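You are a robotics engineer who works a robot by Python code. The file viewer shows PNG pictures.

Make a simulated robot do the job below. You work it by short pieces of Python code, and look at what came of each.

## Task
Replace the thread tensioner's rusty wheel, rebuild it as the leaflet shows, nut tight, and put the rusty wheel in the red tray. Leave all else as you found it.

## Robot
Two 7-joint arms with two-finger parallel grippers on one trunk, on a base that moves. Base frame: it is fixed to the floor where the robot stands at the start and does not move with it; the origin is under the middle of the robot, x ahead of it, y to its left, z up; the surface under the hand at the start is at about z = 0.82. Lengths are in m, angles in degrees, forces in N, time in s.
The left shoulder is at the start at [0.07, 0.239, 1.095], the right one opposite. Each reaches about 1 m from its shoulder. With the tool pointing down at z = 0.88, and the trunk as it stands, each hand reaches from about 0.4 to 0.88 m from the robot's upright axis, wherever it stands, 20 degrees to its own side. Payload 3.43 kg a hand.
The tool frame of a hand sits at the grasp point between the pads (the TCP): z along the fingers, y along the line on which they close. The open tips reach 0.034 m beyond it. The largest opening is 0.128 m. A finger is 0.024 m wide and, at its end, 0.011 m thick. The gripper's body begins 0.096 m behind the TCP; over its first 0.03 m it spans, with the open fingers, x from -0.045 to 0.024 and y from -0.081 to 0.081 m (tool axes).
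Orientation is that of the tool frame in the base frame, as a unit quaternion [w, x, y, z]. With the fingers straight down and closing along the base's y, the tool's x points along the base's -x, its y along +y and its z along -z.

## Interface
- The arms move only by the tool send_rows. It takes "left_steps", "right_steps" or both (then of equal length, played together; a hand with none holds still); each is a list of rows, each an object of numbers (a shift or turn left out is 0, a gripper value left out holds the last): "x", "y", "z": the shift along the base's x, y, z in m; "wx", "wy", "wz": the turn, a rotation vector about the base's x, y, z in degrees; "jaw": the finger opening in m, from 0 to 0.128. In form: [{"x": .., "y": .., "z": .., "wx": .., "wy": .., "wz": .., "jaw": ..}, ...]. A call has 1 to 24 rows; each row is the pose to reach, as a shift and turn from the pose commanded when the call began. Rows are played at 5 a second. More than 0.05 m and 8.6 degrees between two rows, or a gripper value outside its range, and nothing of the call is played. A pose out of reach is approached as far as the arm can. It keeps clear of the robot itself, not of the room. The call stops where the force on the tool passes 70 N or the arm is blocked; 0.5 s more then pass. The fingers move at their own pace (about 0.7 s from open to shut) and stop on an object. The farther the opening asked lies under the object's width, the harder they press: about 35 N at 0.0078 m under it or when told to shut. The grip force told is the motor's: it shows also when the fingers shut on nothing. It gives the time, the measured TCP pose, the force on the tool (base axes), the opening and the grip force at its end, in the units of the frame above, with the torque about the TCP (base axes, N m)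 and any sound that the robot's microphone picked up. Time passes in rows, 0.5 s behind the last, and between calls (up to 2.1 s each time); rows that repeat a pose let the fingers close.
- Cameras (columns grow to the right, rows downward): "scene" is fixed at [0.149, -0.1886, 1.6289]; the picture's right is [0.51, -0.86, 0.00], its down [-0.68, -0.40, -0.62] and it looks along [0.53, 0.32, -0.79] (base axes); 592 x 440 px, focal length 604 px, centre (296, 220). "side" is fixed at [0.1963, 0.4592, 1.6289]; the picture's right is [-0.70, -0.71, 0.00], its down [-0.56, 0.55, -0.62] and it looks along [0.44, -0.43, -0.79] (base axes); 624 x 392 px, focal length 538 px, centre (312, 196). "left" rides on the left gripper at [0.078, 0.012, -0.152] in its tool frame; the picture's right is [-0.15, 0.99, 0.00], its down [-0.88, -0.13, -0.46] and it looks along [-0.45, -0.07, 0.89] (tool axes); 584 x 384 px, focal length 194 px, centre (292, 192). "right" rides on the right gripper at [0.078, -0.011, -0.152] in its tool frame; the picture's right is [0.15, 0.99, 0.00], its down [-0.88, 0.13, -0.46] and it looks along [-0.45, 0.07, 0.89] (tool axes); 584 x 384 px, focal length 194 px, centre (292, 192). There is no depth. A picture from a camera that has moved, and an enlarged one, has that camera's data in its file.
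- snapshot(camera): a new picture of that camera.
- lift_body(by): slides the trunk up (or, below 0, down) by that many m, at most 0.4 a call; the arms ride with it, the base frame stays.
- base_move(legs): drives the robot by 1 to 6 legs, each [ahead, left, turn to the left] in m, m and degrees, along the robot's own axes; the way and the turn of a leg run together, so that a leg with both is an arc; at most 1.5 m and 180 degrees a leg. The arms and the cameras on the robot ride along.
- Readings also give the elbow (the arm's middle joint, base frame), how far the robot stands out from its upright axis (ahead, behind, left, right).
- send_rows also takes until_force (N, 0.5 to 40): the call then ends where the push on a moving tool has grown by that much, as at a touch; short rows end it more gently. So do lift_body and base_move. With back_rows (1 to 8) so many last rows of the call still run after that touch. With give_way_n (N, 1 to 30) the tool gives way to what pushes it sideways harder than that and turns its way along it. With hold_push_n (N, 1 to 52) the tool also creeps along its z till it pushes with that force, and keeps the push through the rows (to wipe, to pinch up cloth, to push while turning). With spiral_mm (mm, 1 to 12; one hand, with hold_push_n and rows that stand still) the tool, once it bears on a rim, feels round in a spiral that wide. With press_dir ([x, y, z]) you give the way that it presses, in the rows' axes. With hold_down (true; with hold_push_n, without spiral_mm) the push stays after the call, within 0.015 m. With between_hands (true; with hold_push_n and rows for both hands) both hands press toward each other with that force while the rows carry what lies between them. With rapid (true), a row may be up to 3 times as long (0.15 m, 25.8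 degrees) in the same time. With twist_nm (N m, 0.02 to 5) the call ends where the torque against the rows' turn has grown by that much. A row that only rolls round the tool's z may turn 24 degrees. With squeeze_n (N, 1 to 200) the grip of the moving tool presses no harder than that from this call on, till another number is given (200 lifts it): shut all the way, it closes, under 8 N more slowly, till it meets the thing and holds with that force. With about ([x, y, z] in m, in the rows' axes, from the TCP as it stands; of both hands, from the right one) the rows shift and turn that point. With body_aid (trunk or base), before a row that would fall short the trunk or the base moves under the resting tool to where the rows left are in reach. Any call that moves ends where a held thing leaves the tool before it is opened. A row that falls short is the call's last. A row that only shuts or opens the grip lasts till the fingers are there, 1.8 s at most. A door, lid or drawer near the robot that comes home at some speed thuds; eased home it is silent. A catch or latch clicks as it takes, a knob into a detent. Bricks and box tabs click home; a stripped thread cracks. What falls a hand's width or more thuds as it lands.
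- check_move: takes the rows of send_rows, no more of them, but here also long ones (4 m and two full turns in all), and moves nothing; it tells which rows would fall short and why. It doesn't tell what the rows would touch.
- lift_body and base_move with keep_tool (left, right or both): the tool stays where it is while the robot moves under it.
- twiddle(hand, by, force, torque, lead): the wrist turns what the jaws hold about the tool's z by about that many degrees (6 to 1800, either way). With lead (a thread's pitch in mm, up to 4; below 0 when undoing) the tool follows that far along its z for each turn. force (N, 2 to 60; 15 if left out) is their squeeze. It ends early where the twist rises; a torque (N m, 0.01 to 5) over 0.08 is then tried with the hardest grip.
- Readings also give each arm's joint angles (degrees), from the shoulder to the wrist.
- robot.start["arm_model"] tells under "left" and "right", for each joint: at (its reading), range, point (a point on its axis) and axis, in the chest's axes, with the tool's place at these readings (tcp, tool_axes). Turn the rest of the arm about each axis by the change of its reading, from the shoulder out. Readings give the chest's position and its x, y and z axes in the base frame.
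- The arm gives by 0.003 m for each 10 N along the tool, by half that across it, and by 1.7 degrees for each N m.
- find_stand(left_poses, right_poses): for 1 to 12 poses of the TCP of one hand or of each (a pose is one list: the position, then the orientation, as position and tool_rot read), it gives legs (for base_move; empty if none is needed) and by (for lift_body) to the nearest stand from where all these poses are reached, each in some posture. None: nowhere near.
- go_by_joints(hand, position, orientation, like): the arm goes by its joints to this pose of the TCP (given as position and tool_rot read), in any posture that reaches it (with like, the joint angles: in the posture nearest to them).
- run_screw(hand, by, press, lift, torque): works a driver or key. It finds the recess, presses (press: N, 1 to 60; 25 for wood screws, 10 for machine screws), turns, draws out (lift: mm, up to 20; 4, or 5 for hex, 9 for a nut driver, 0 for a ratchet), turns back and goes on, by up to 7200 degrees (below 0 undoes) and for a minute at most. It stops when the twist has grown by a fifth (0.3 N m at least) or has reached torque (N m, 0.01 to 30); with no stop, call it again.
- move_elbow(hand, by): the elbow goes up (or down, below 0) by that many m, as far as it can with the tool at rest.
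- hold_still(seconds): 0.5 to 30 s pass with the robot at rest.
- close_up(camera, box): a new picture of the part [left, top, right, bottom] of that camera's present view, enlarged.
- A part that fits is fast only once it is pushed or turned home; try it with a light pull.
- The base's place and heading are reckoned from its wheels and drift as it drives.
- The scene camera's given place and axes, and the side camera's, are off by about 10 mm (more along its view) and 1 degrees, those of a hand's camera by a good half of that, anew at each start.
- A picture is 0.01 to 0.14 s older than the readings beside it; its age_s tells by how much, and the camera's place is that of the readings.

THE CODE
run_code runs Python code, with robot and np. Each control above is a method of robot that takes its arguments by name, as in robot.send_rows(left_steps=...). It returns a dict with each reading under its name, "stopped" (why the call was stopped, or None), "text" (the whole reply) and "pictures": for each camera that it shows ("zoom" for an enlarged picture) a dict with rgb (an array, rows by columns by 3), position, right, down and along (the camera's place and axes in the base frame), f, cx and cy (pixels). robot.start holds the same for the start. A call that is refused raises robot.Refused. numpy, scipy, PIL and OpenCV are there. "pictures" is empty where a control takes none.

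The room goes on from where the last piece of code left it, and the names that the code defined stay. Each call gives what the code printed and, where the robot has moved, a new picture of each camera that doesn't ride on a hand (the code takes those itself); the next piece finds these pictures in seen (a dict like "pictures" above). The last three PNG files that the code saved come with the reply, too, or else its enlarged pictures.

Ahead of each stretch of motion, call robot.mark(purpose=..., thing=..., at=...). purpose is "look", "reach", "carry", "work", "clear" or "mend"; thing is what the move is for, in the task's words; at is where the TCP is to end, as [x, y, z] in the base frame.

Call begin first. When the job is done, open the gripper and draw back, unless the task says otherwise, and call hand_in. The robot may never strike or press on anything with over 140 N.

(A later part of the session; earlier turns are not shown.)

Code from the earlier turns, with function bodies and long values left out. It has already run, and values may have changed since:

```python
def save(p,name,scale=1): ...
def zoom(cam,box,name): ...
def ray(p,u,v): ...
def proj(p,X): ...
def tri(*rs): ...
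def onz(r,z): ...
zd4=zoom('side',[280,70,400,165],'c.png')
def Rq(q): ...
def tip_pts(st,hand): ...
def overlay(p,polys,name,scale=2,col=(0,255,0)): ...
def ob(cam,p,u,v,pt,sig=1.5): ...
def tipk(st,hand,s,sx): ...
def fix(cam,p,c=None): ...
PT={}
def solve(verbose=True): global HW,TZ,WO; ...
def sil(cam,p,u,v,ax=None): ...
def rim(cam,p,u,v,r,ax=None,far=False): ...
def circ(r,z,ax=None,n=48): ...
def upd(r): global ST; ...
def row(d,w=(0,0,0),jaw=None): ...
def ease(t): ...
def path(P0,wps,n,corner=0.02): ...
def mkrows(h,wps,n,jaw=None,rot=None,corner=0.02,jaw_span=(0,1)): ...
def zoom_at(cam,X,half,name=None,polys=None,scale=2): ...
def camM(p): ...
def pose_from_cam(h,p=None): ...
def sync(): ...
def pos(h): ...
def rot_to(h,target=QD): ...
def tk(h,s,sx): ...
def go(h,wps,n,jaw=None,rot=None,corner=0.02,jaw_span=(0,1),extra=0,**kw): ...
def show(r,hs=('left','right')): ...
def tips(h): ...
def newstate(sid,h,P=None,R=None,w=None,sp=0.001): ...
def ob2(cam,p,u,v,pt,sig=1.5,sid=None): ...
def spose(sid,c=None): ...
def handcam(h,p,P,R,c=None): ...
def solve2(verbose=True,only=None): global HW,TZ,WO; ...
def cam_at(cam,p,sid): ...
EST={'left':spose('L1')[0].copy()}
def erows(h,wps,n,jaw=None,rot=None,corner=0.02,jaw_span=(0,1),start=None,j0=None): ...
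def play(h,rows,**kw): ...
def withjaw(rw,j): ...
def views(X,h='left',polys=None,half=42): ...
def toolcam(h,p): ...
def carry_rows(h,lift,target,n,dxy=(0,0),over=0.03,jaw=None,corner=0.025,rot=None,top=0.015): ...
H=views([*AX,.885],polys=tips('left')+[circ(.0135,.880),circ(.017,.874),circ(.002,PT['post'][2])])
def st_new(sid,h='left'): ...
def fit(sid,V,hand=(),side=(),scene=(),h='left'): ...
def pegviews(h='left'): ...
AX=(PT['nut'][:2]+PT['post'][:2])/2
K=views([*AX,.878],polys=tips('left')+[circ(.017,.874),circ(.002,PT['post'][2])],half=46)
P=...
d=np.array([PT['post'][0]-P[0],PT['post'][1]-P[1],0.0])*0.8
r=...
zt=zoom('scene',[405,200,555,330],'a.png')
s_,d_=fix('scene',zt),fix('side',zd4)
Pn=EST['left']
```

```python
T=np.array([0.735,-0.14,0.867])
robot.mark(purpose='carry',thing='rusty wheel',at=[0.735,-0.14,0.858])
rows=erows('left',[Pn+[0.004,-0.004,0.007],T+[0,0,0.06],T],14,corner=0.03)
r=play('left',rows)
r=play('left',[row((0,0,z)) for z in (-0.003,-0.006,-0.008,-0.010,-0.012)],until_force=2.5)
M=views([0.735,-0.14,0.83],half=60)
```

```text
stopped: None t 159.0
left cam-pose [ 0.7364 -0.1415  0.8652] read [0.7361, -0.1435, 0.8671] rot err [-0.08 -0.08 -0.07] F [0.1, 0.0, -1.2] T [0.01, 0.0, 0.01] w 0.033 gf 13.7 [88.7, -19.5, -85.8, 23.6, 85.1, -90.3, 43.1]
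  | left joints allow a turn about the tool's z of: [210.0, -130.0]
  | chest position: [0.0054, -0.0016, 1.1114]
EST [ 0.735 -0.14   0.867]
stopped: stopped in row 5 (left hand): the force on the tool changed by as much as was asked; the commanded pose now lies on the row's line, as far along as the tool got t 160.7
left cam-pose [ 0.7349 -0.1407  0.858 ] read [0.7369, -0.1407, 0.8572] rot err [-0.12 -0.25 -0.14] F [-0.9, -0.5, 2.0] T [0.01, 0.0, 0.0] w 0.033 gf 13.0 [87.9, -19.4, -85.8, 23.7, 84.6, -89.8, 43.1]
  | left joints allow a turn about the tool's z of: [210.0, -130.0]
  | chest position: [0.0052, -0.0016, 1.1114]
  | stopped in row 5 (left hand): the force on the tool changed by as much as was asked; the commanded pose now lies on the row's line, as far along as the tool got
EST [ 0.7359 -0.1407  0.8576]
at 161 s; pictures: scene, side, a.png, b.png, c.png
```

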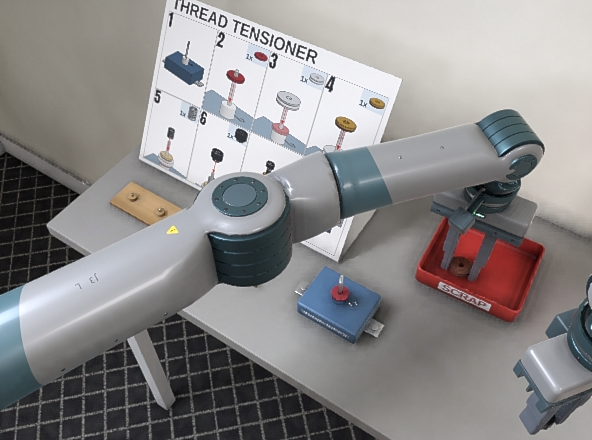

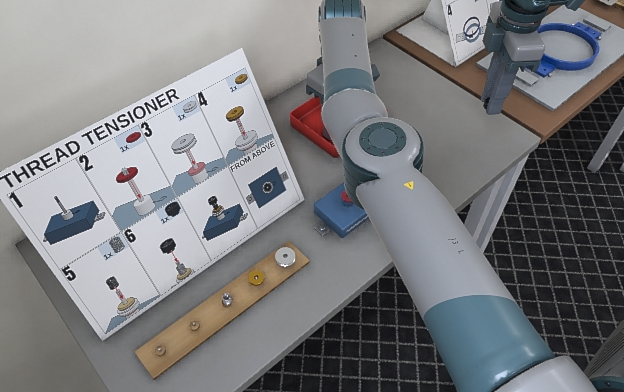

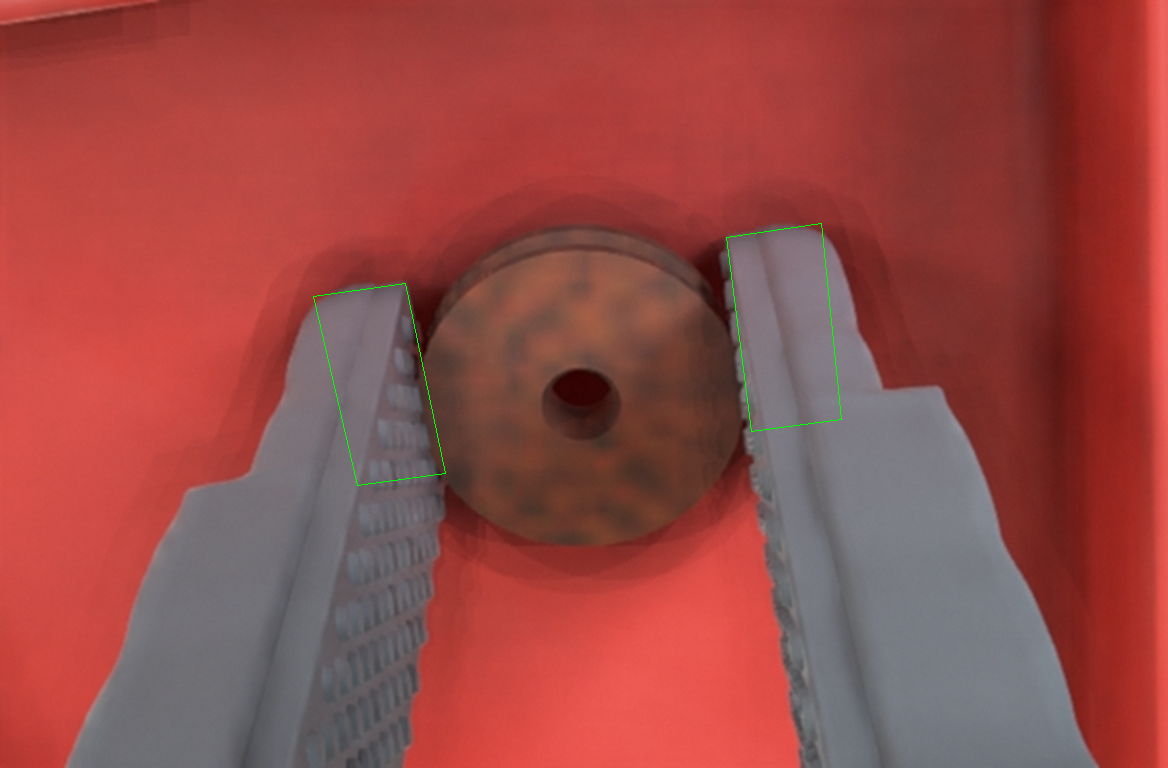

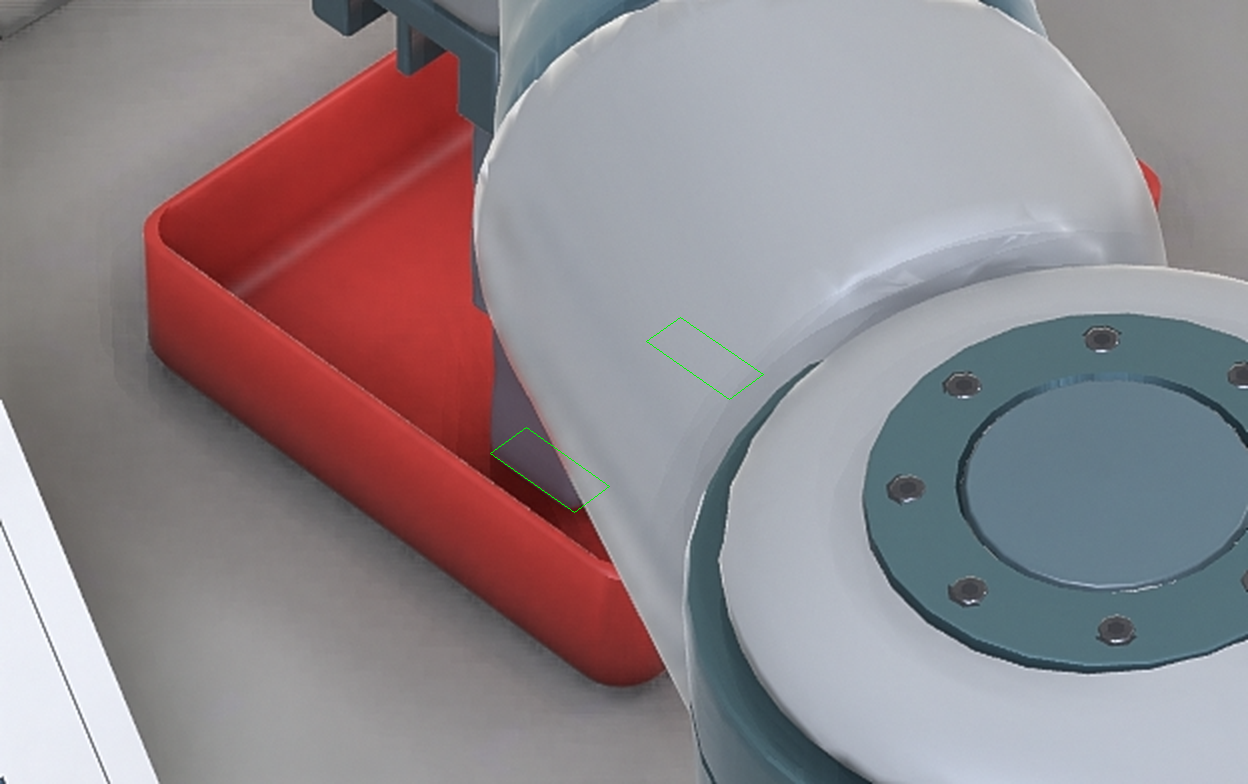

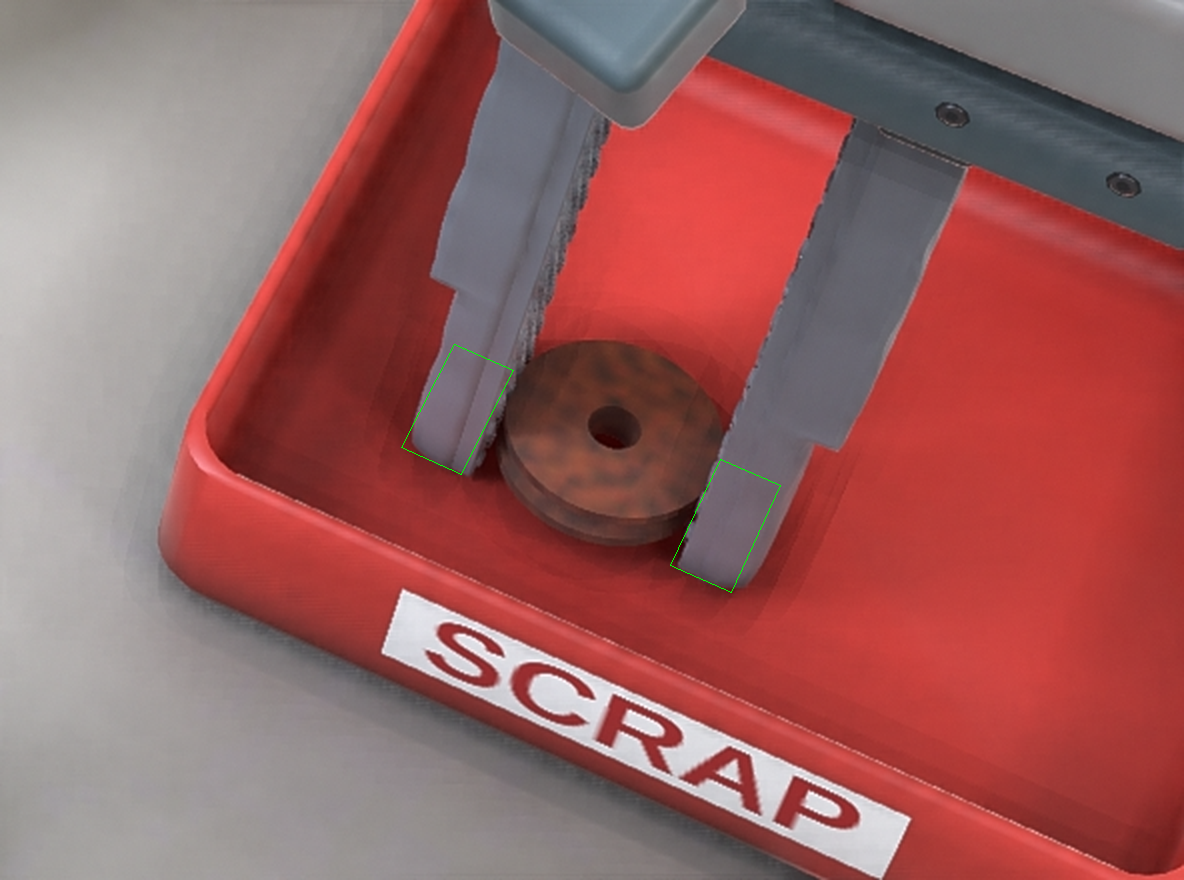

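```python
Pn=EST['left']
robot.mark(purpose='clear',thing='rusty wheel',at=list(Pn+[0,0,0.05]))
rows=[row((0,0,0.0005),jaw=0.047),row((0,0,0.001)),row((0,0,0.006)),row((0,0,0.018)),row((0,0,0.035)),row((0,0,0.05))]
r=play('left',rows)
nw=PT['new']
robot.mark(purpose='reach',thing='new wheel',at=[nw[0],nw[1],0.8665])
Pn=EST['left'];tx,ty=nw[0]+0.0003,nw[1]-0.0012
rows=erows('left',[Pn+[-0.02,0.02,0.035],(0.635,0.0,0.968),(tx,ty,0.925),(tx,ty,0.8668)],18,corner=0.035)
for q in rows: print((Pn+[q['x'],q['y'],q['z']]).round(4),q.get('jaw'))
r=play('left',rows)
N=views(nw,polys=tips('left')+[circ(.017,nw[2],nw[:2])],half=46)
```

```text
stopped: None t 162.9
left cam-pose [ 0.7352 -0.1428  0.9067] read [0.7348, -0.1443, 0.9065] rot err [-0.09 -0.2  -0.11] F [-0.3, 1.2, -0.1] T [0.02, 0.02, 0.02] w 0.0471 gf 0.0 [91.7, -19.9, -83.2, 22.9, 84.8, -93.7, 42.8]
  | left joints allow a turn about the tool's z of: [210.0, -130.0]
  | chest position: [0.0055, -0.0016, 1.1114]
EST [ 0.7359 -0.1407  0.9076]
[ 0.7343 -0.1391  0.9104] None
[ 0.7298 -0.1346  0.9183] None
[ 0.7225 -0.127   0.9304] None
[ 0.7115 -0.1132  0.9413] None
[ 0.6977 -0.0935  0.9483] None
[ 0.6821 -0.0703  0.9532] None
[ 0.6652 -0.045   0.9585] None
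[ 0.6475 -0.0182  0.9637] None
[0.6317 0.011  0.9632] None
[0.6193 0.0411 0.956 ] None
[0.6082 0.0704 0.9475] None
[0.5976 0.0982 0.9393] None
[0.5879 0.1236 0.9313] None
[0.5809 0.142  0.9164] None
[0.5788 0.1473 0.8966] None
[0.5788 0.1473 0.8806] None
[0.5788 0.1473 0.8704] None
[0.5788 0.1473 0.8668] None
stopped: None t 167.1
left cam-pose [0.5768 0.1476 0.8663] read [0.5781, 0.1472, 0.8671] rot err [ 0.14  0.09 -0.14] F [-1.0, -0.2, 0.6] T [-0.05, -0.01, -0.03] w 0.0471 gf 0.0 [82.6, 34.7, -81.5, 107.4, 85.1, -95.7, 72.1]
  | left joints allow a turn about the tool's z of: [240.0, -100.0]
  | chest position: [0.005, -0.0003, 1.1153]
EST [0.5788 0.1473 0.8668]
at 167 s; pictures: scene, side, a.png, b.png, c.png
```

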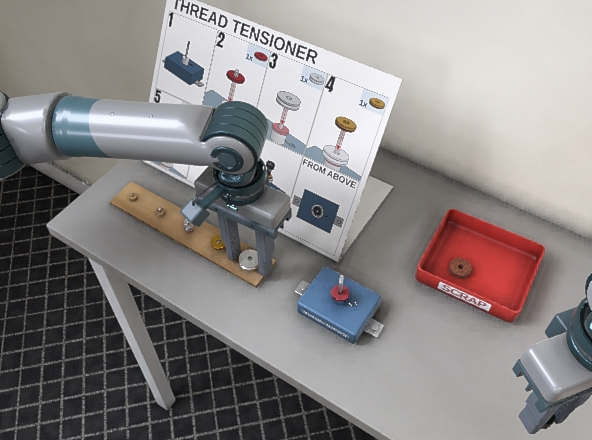

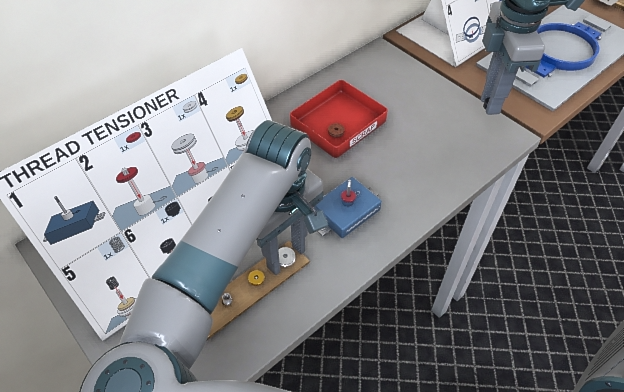

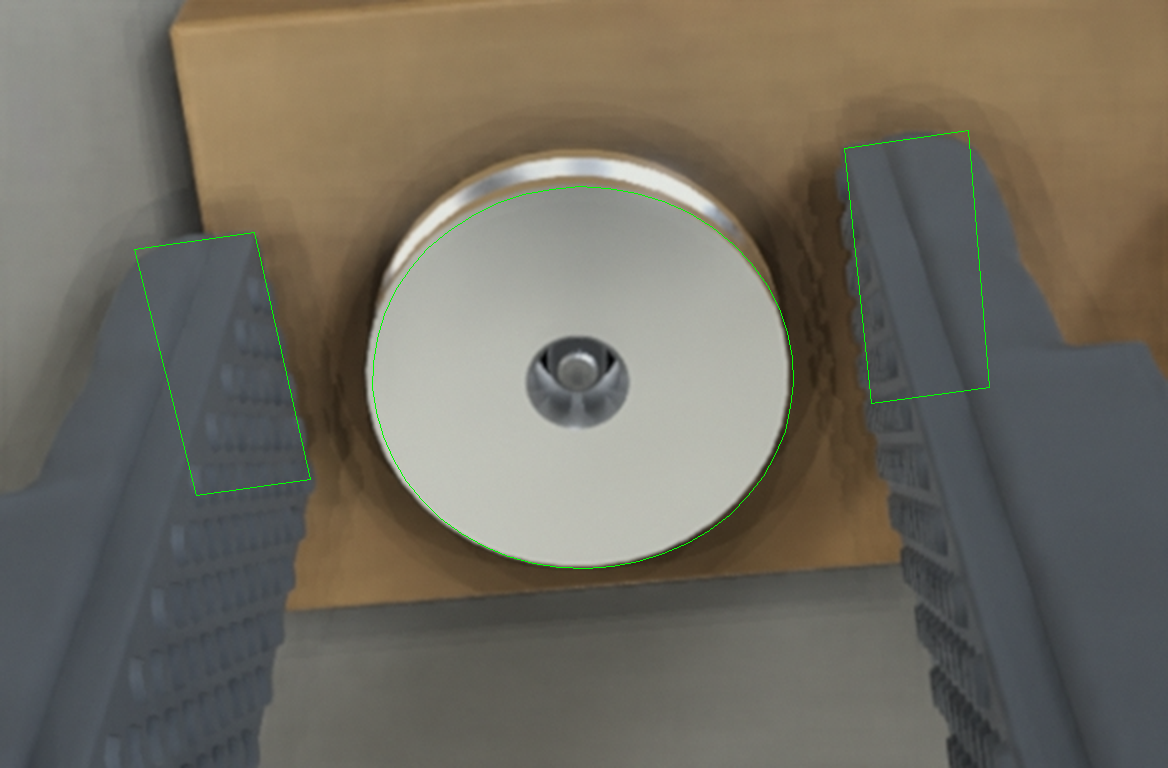

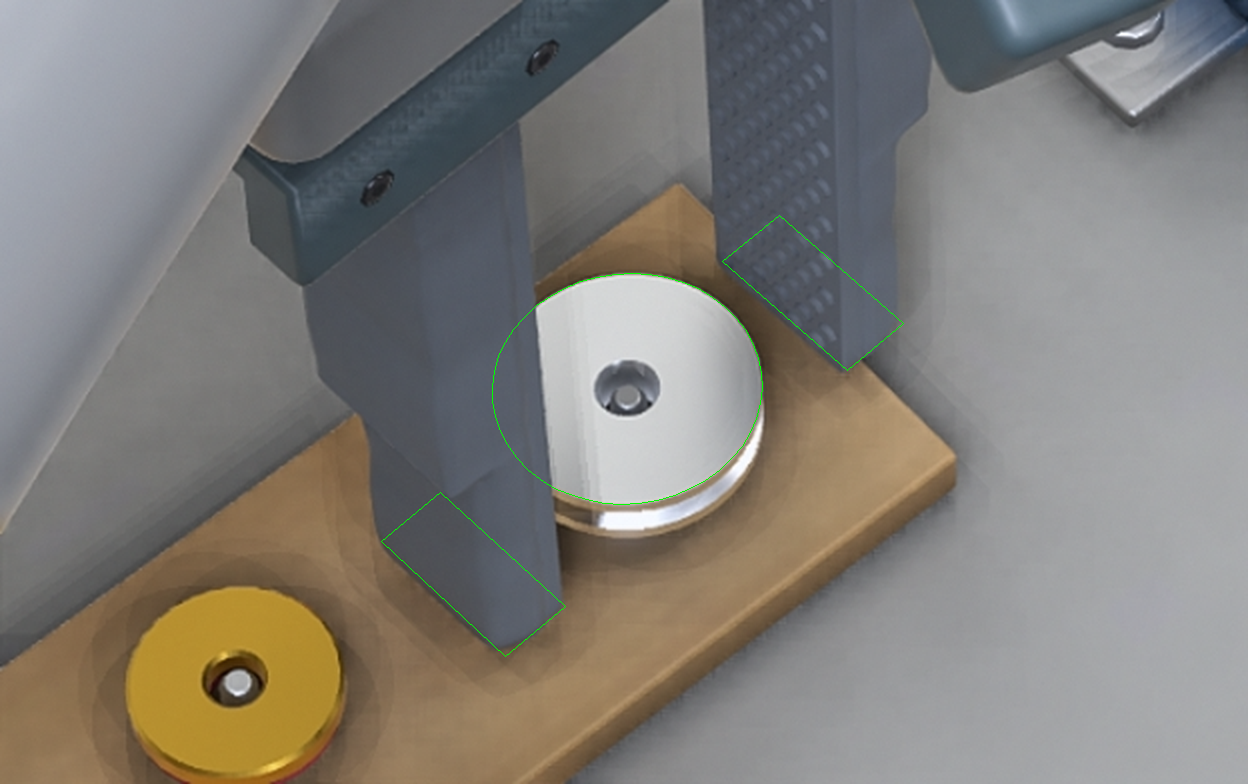

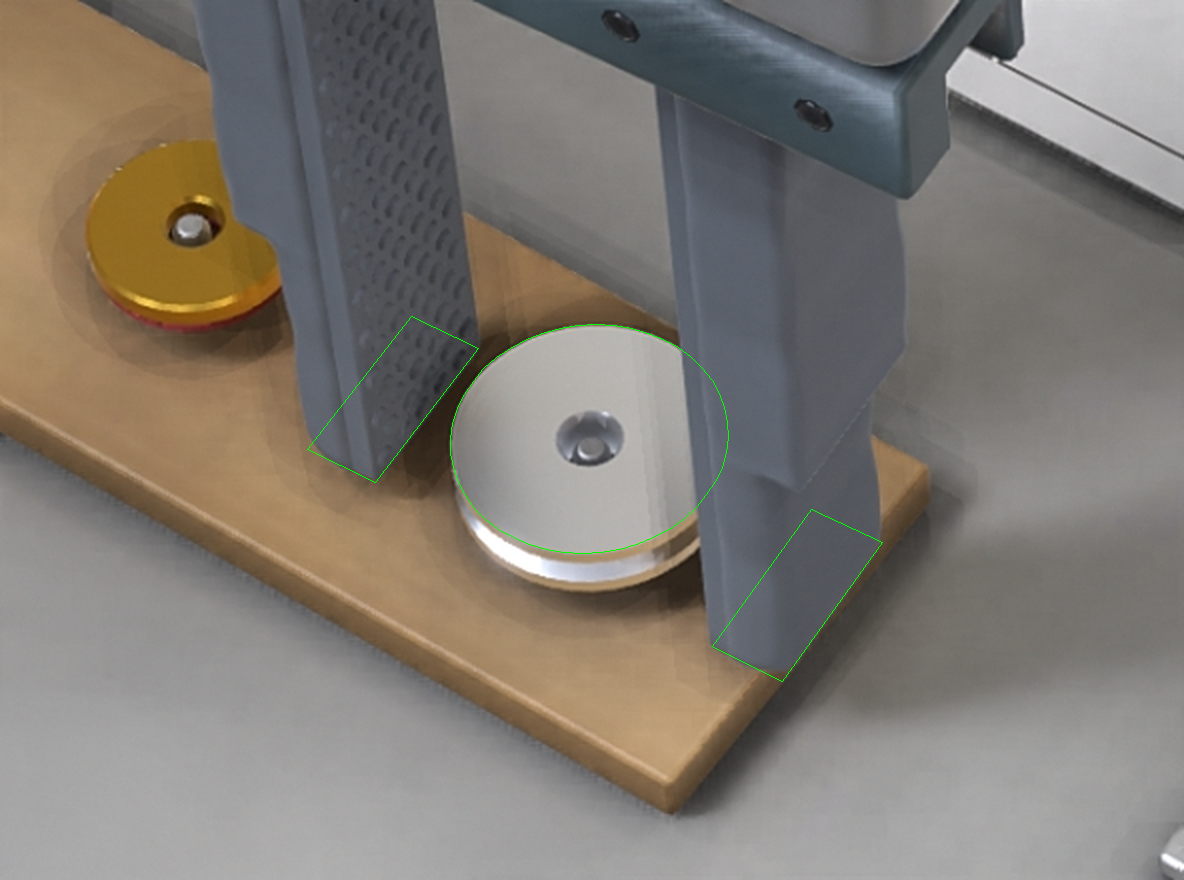

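```python
P,R=fit('L10',N,hand=[((-1,1),255,232),((1,1),845,148),('new',578,382)],side=[((-1,1),843,368),('new',627,388),('p1',238,682)],scene=[((1,1),374,481),((1,-1),479,341),((-1,1),711,644),('new',590,438),('p1',189,224)])
nw=PT['new'];d=np.array([nw[0]-P[0],nw[1]-P[1],0.0])*0.85; print(d,nw,'wheel top below tcp',P[2]-nw[2])
WZ=P[2]-nw[2]
r=play('left',[row(d),row(d),row(d,jaw=0.0)],squeeze_n=14)
assert r['left_grip_width']>0.03
AX=(PT['nut'][:2]+PT['post'][:2])/2
robot.mark(purpose='carry',thing='new wheel',at=[AX[0],AX[1],0.899])
Pn=EST['left'];T=np.array([AX[0],AX[1]+0.0008,0.948])
up=[row((0,0,z)) for z in (0.002,0.007,0.015)]
s0=Pn+[0,0,0.015]
rows=up+erows('left',[s0+[0,0,0.03],(T[0],T[1]+0.06,0.962),(T[0],T[1],0.962),T],14,start=s0,corner=0.025)
for q in rows: print((Pn+[q['x'],q['y'],q['z']]).round(4))
r=play('left',rows)
O=views([*AX,.905],polys=tips('left')+[circ(.002,PT['post'][2])],half=60)
```

```text
L10 [0.5771 0.1479 0.8666] [-0.13 -0.11  0.14] corr [-0.0003  0.0005 -0.0001] tip centre [0.5772 0.1478 0.8326]
[0.0012 0.0005 0.    ] [0.5786 0.1485 0.842 ] wheel top below tcp 0.02458733625961884
stopped: None t 168.6
left cam-pose [0.5798 0.1475 0.8661] read [0.5789, 0.1474, 0.8671] rot err [-0.02 -0.13 -0.13] F [1.9, -0.3, -0.9] T [0.05, 0.0, 0.0] w 0.0336 gf 13.3 [82.7, 34.6, -81.5, 107.1, 85.2, -95.8, 71.9]
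  | left_mean force: [0.18, -0.17, 0.18]
  | right_mean force: [-0.07, -0.09, -0.22]
  | left joints allow a turn about the tool's z of: [240.0, -100.0]
  | chest position: [0.005, -0.0003, 1.1152]
EST [0.5784 0.1484 0.8666]
[0.5784 0.1484 0.8686]
[0.5784 0.1484 0.8736]
[0.5784 0.1484 0.8816]
[0.5784 0.1484 0.8845]
[0.5784 0.1484 0.8928]
[0.5784 0.1464 0.9053]
[0.5785 0.1357 0.9173]
[0.5787 0.1194 0.9269]
[0.579  0.101  0.9366]
[0.5793 0.0819 0.9466]
[0.5795 0.0624 0.9559]
[0.5796 0.0424 0.961 ]
[0.5797 0.0235 0.962 ]
[0.5797 0.0072 0.9616]
[ 0.5797 -0.005   0.9585]
[ 0.5797 -0.0072  0.951 ]
[ 0.5797 -0.0072  0.948 ]
stopped: None t 172.4
left cam-pose [ 0.5785 -0.006   0.9485] read [0.5793, -0.0061, 0.9493] rot err [-0.1  -0.07 -0.07] F [0.7, 0.3, 0.4] T [-0.04, -0.02, 0.0] w 0.0336 gf 13.5 [91.5, 14.6, -79.7, 95.6, 92.2, -100.4, 81.5]
  | left joints allow a turn about the tool's z of: [250.0, -90.0]
  | chest position: [0.0044, -0.0004, 1.1081]
EST [ 0.5797 -0.0072  0.948 ]
at 172 s; pictures: scene, side, a.png, b.png, c.png
```

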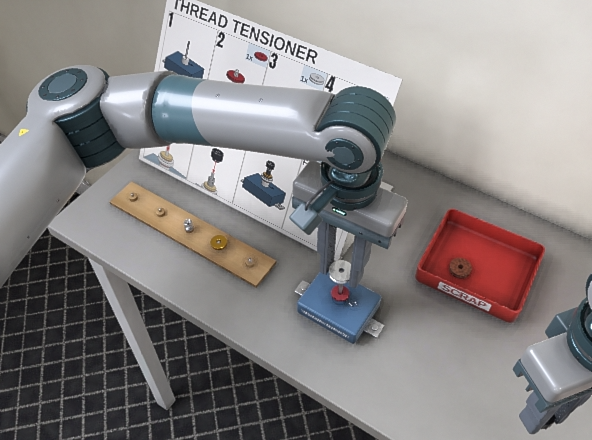

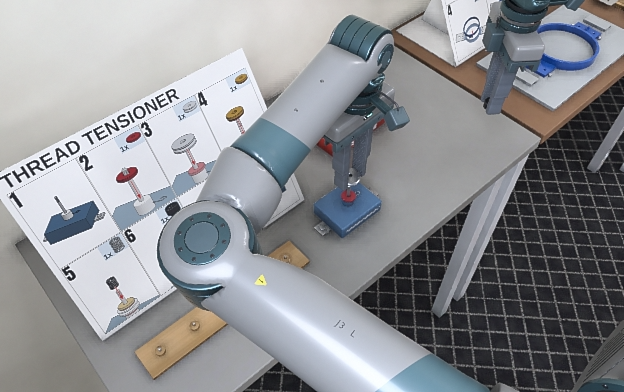

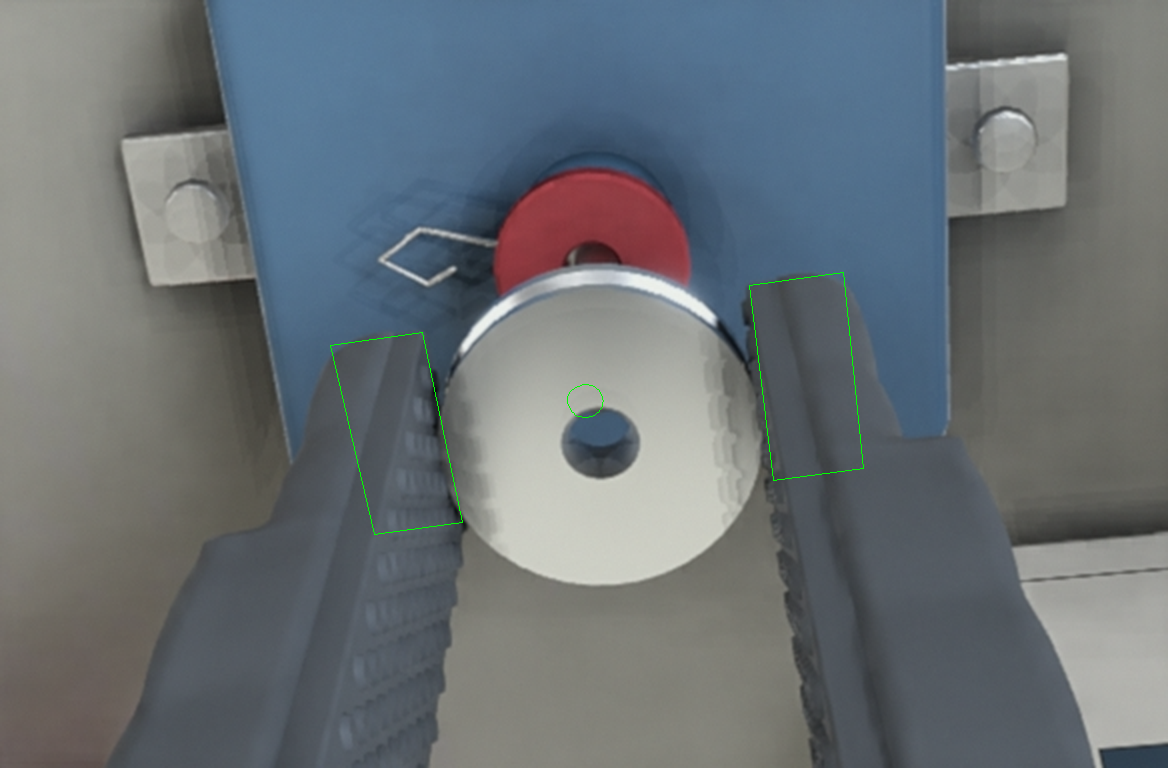

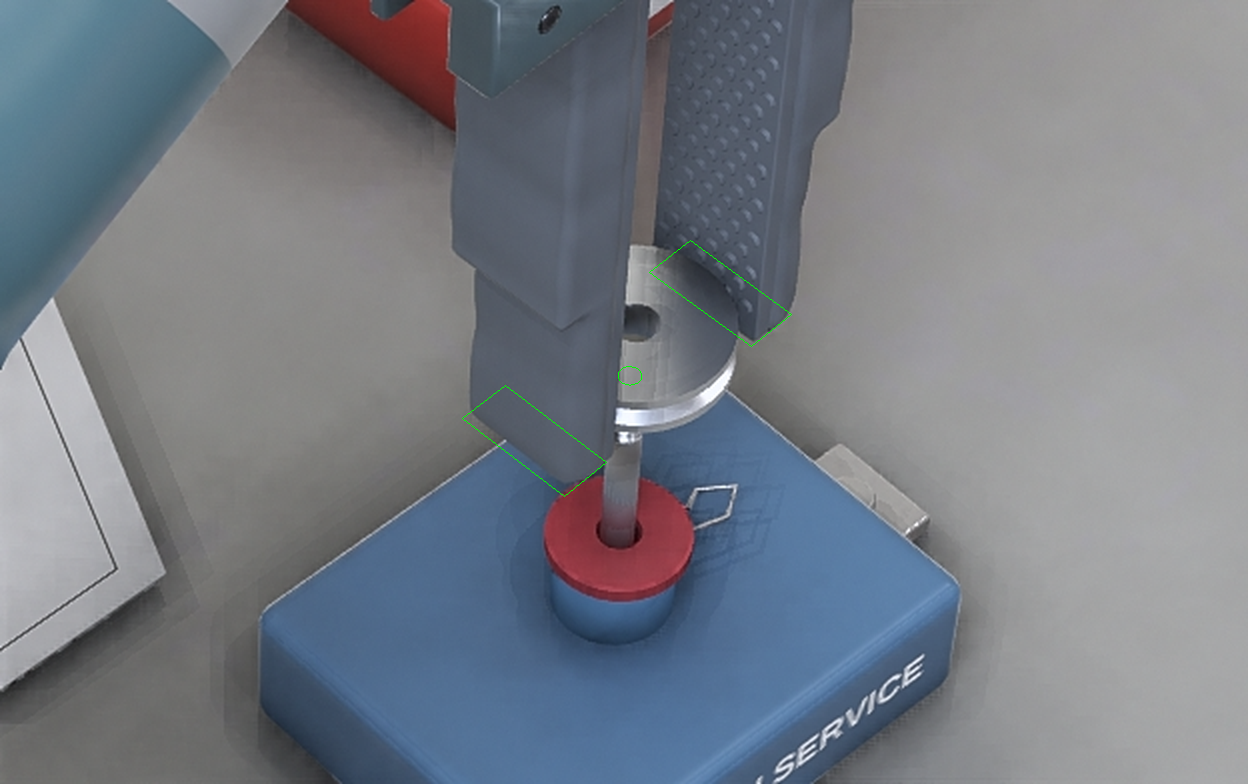

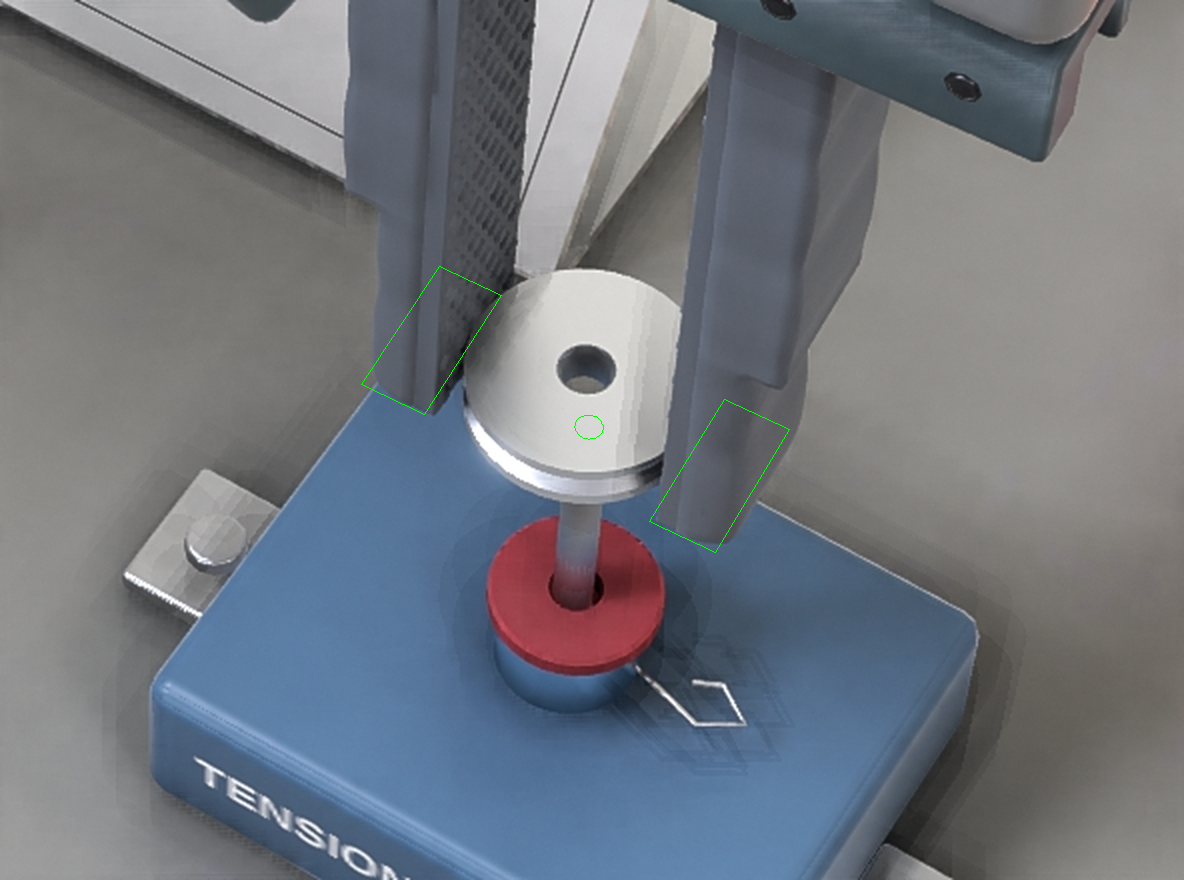

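```python
PT['wire']=np.array([0.5778,-0.038,0.855])
ob2('left',H[0],248/2,284/2,'wire',1.5,'L5');ob2('scene',H[2],822/2,732/2,'wire',1.5);ob2('side',H[1],786/2,415/2,'wire',1.5)
PT['w1']=np.array([0.5797,-0.007,0.924])
P,R=fit('L11',O,hand=[((-1,1),423,332),((1,1),750,286),('boltL',1006,141),('boltR',196,212),('wire',379,260),('w1',601,443)],side=[((-1,1),755,342),('w1',635,322)],scene=[((1,1),433,414),((-1,1),660,518),('w1',586,369),('boltL',215,541)])
print('hole',PT['w1'],'post',PT['post'],'in tool',R.T@(PT['w1']-P))
print('shift',PT['post'][:2]-PT['w1'][:2])
```

```text
L11 [ 0.5789 -0.0069  0.949 ] [0.03 0.04 0.11] corr [ 0.     -0.0009  0.0001] tip centre [ 0.5789 -0.0069  0.915 ]
hole [ 0.5788 -0.0069  0.9246] post [ 0.5796 -0.008   0.9092] in tool [0.0002 0.     0.0244]
shift [ 0.0009 -0.0011]
at 172 s; pictures: none, as the robot has not moved
```

```python
dx,dy=0.0008,-0.0009
zs_=[-0.001,-0.003,-0.0055,-0.008,-0.0105,-0.014,-0.019,-0.024,-0.029,-0.034,-0.039,-0.044,-0.0475,-0.050,-0.052,-0.0535]
r=play('left',[row((dx,dy,z)) for z in zs_],until_force=3)
O2=views([*AX,.88],polys=tips('left')+[circ(.002,PT['post'][2]),circ(.017,.874)],half=46)
```

```text
stopped: stopped in row 12 (left hand): the force on the tool changed by as much as was asked; the commanded pose now lies on the row's line, as far along as the tool got t 175.4
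left cam-pose [ 0.5792 -0.0064  0.9112] read [0.5812, -0.0079, 0.9129] rot err [-0.21 -0.2  -0.16] F [-1.3, -0.1, 0.0] T [0.01, 0.02, 0.04] w 0.0336 gf 13.4 [88.0, 14.7, -81.9, 96.0, 88.6, -97.7, 81.1]
  | left joints allow a turn about the tool's z of: [250.0, -90.0]
  | chest position: [0.0041, -0.0028, 1.1163]
  | stopped in row 12 (left hand): the force on the tool changed by as much as was asked; the commanded pose now lies on the row's line, as far along as the tool got
EST [ 0.5802 -0.0072  0.912 ]
at 175 s; pictures: scene, side, a.png, b.png, c.png
```

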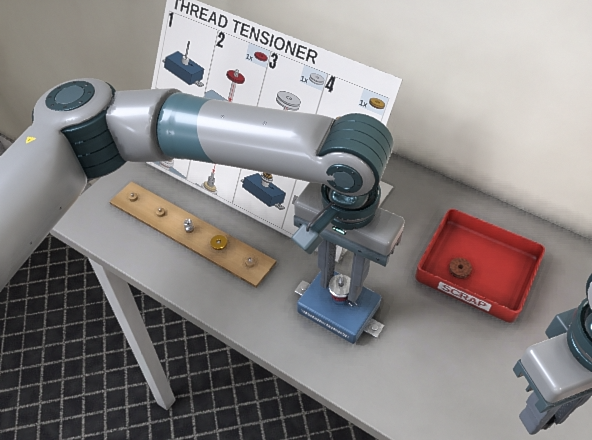

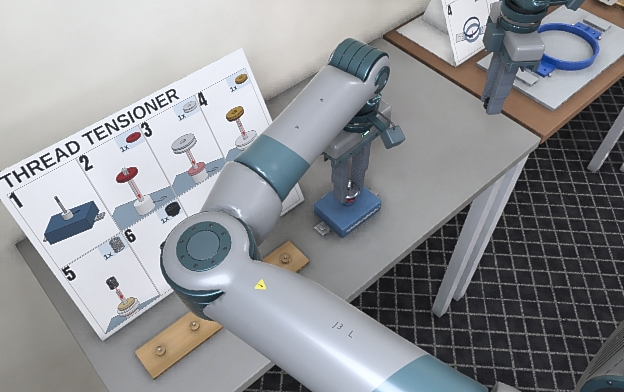

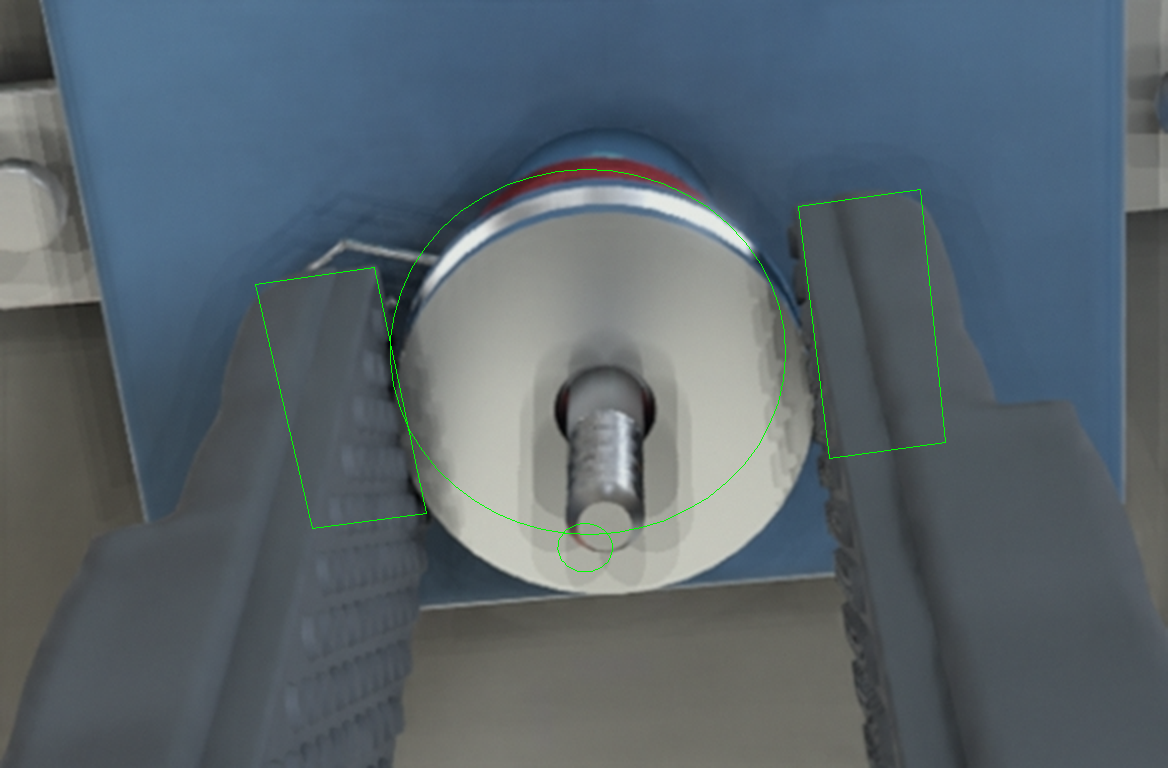

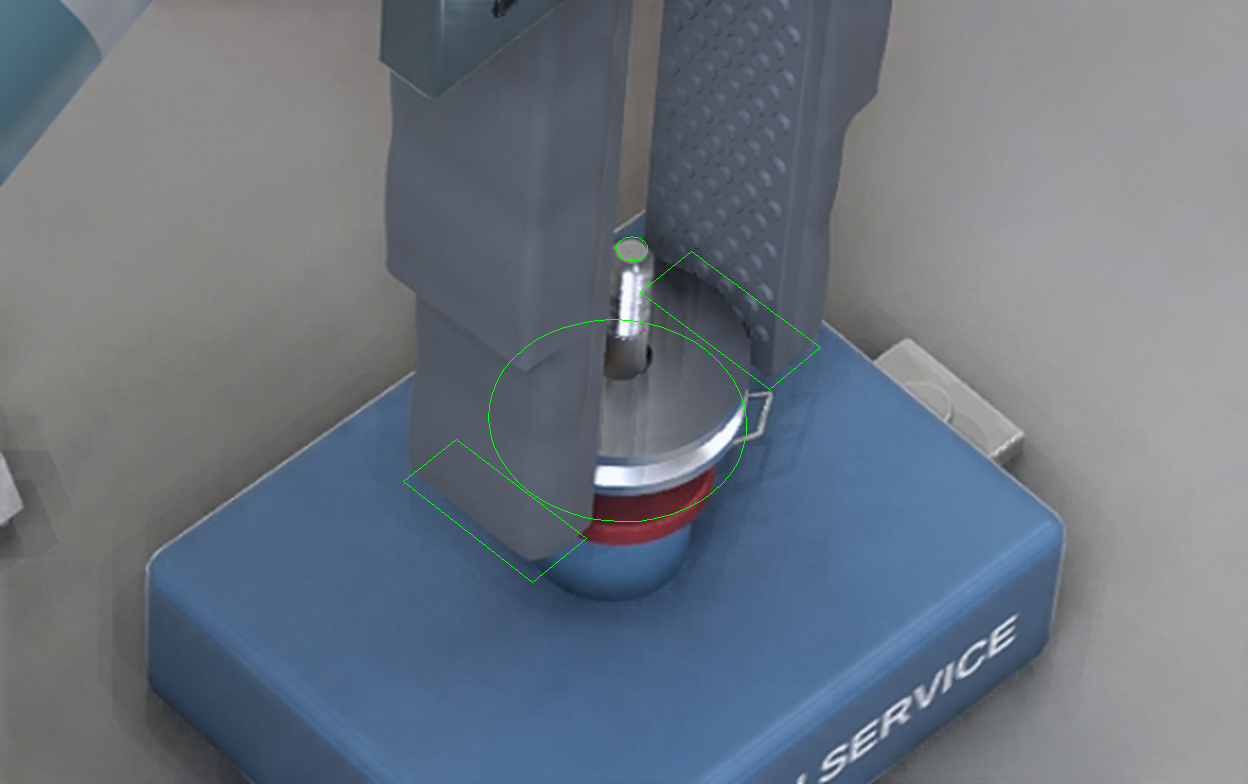

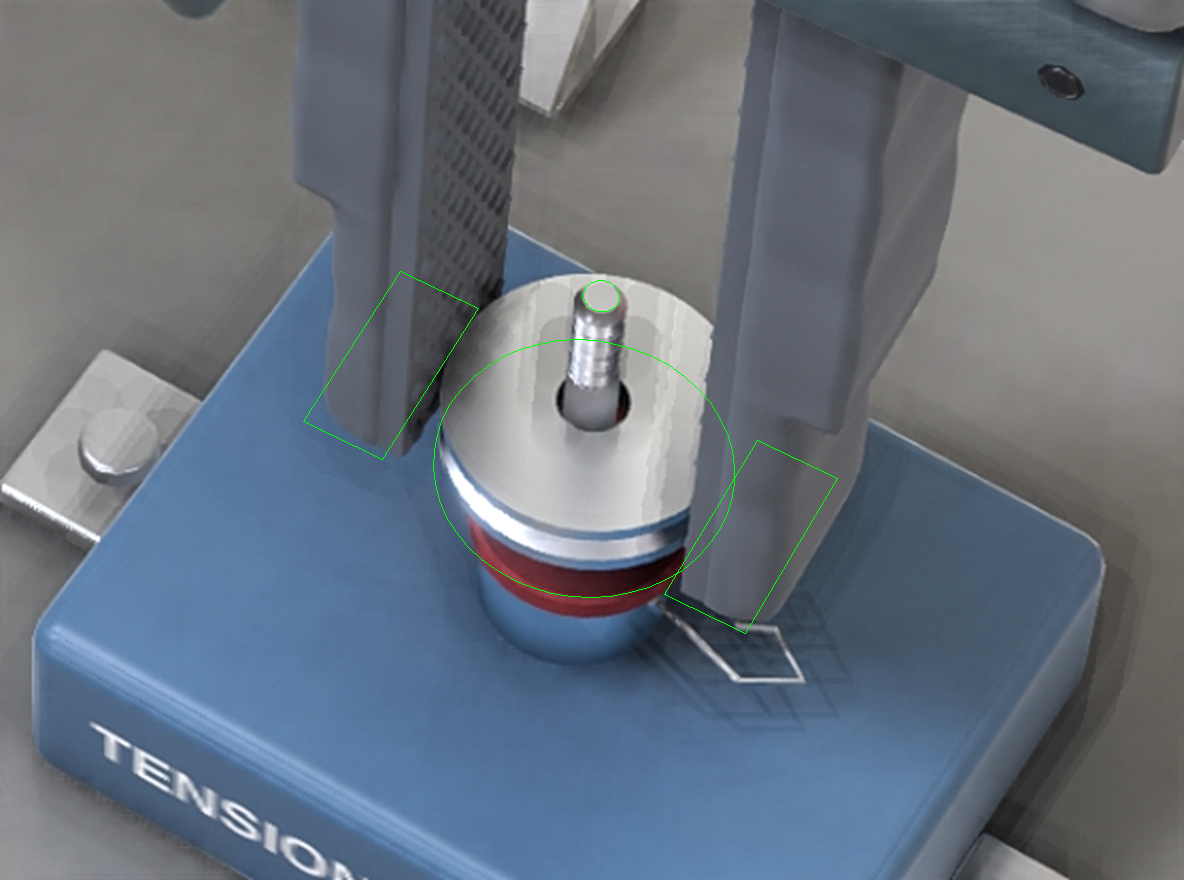

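```python
dx,dy=-0.0007,0.0
r=play('left',[row((dx,dy,z)) for z in (-0.002,-0.005,-0.008,-0.0105,-0.0125,-0.0145,-0.016)],until_force=4)
O3=views([*AX,.88],polys=tips('left')+[circ(.002,PT['post'][2]),circ(.017,.874)],half=46)
```

```text
stopped: stopped in row 7 (left hand): the force on the tool changed by as much as was asked; the commanded pose now lies on the row's line, as far along as the tool got t 177.7
left cam-pose [ 0.5802 -0.0085  0.8992] read [0.5811, -0.0083, 0.9002] rot err [-0.15 -0.23 -0.13] F [-0.5, 0.1, -0.1] T [0.04, 0.01, 0.01] w 0.0336 gf 13.5 [86.9, 14.8, -82.4, 96.3, 87.5, -97.0, 81.3]
  | left joints allow a turn about the tool's z of: [250.0, -90.0]
  | chest position: [0.0043, -0.0028, 1.1162]
  | stopped in row 7 (left hand): the force on the tool changed by as much as was asked; the commanded pose now lies on the row's line, as far along as the tool got
EST [ 0.5807 -0.0084  0.8997]
at 178 s; pictures: scene, side, a.png, b.png, c.png
```

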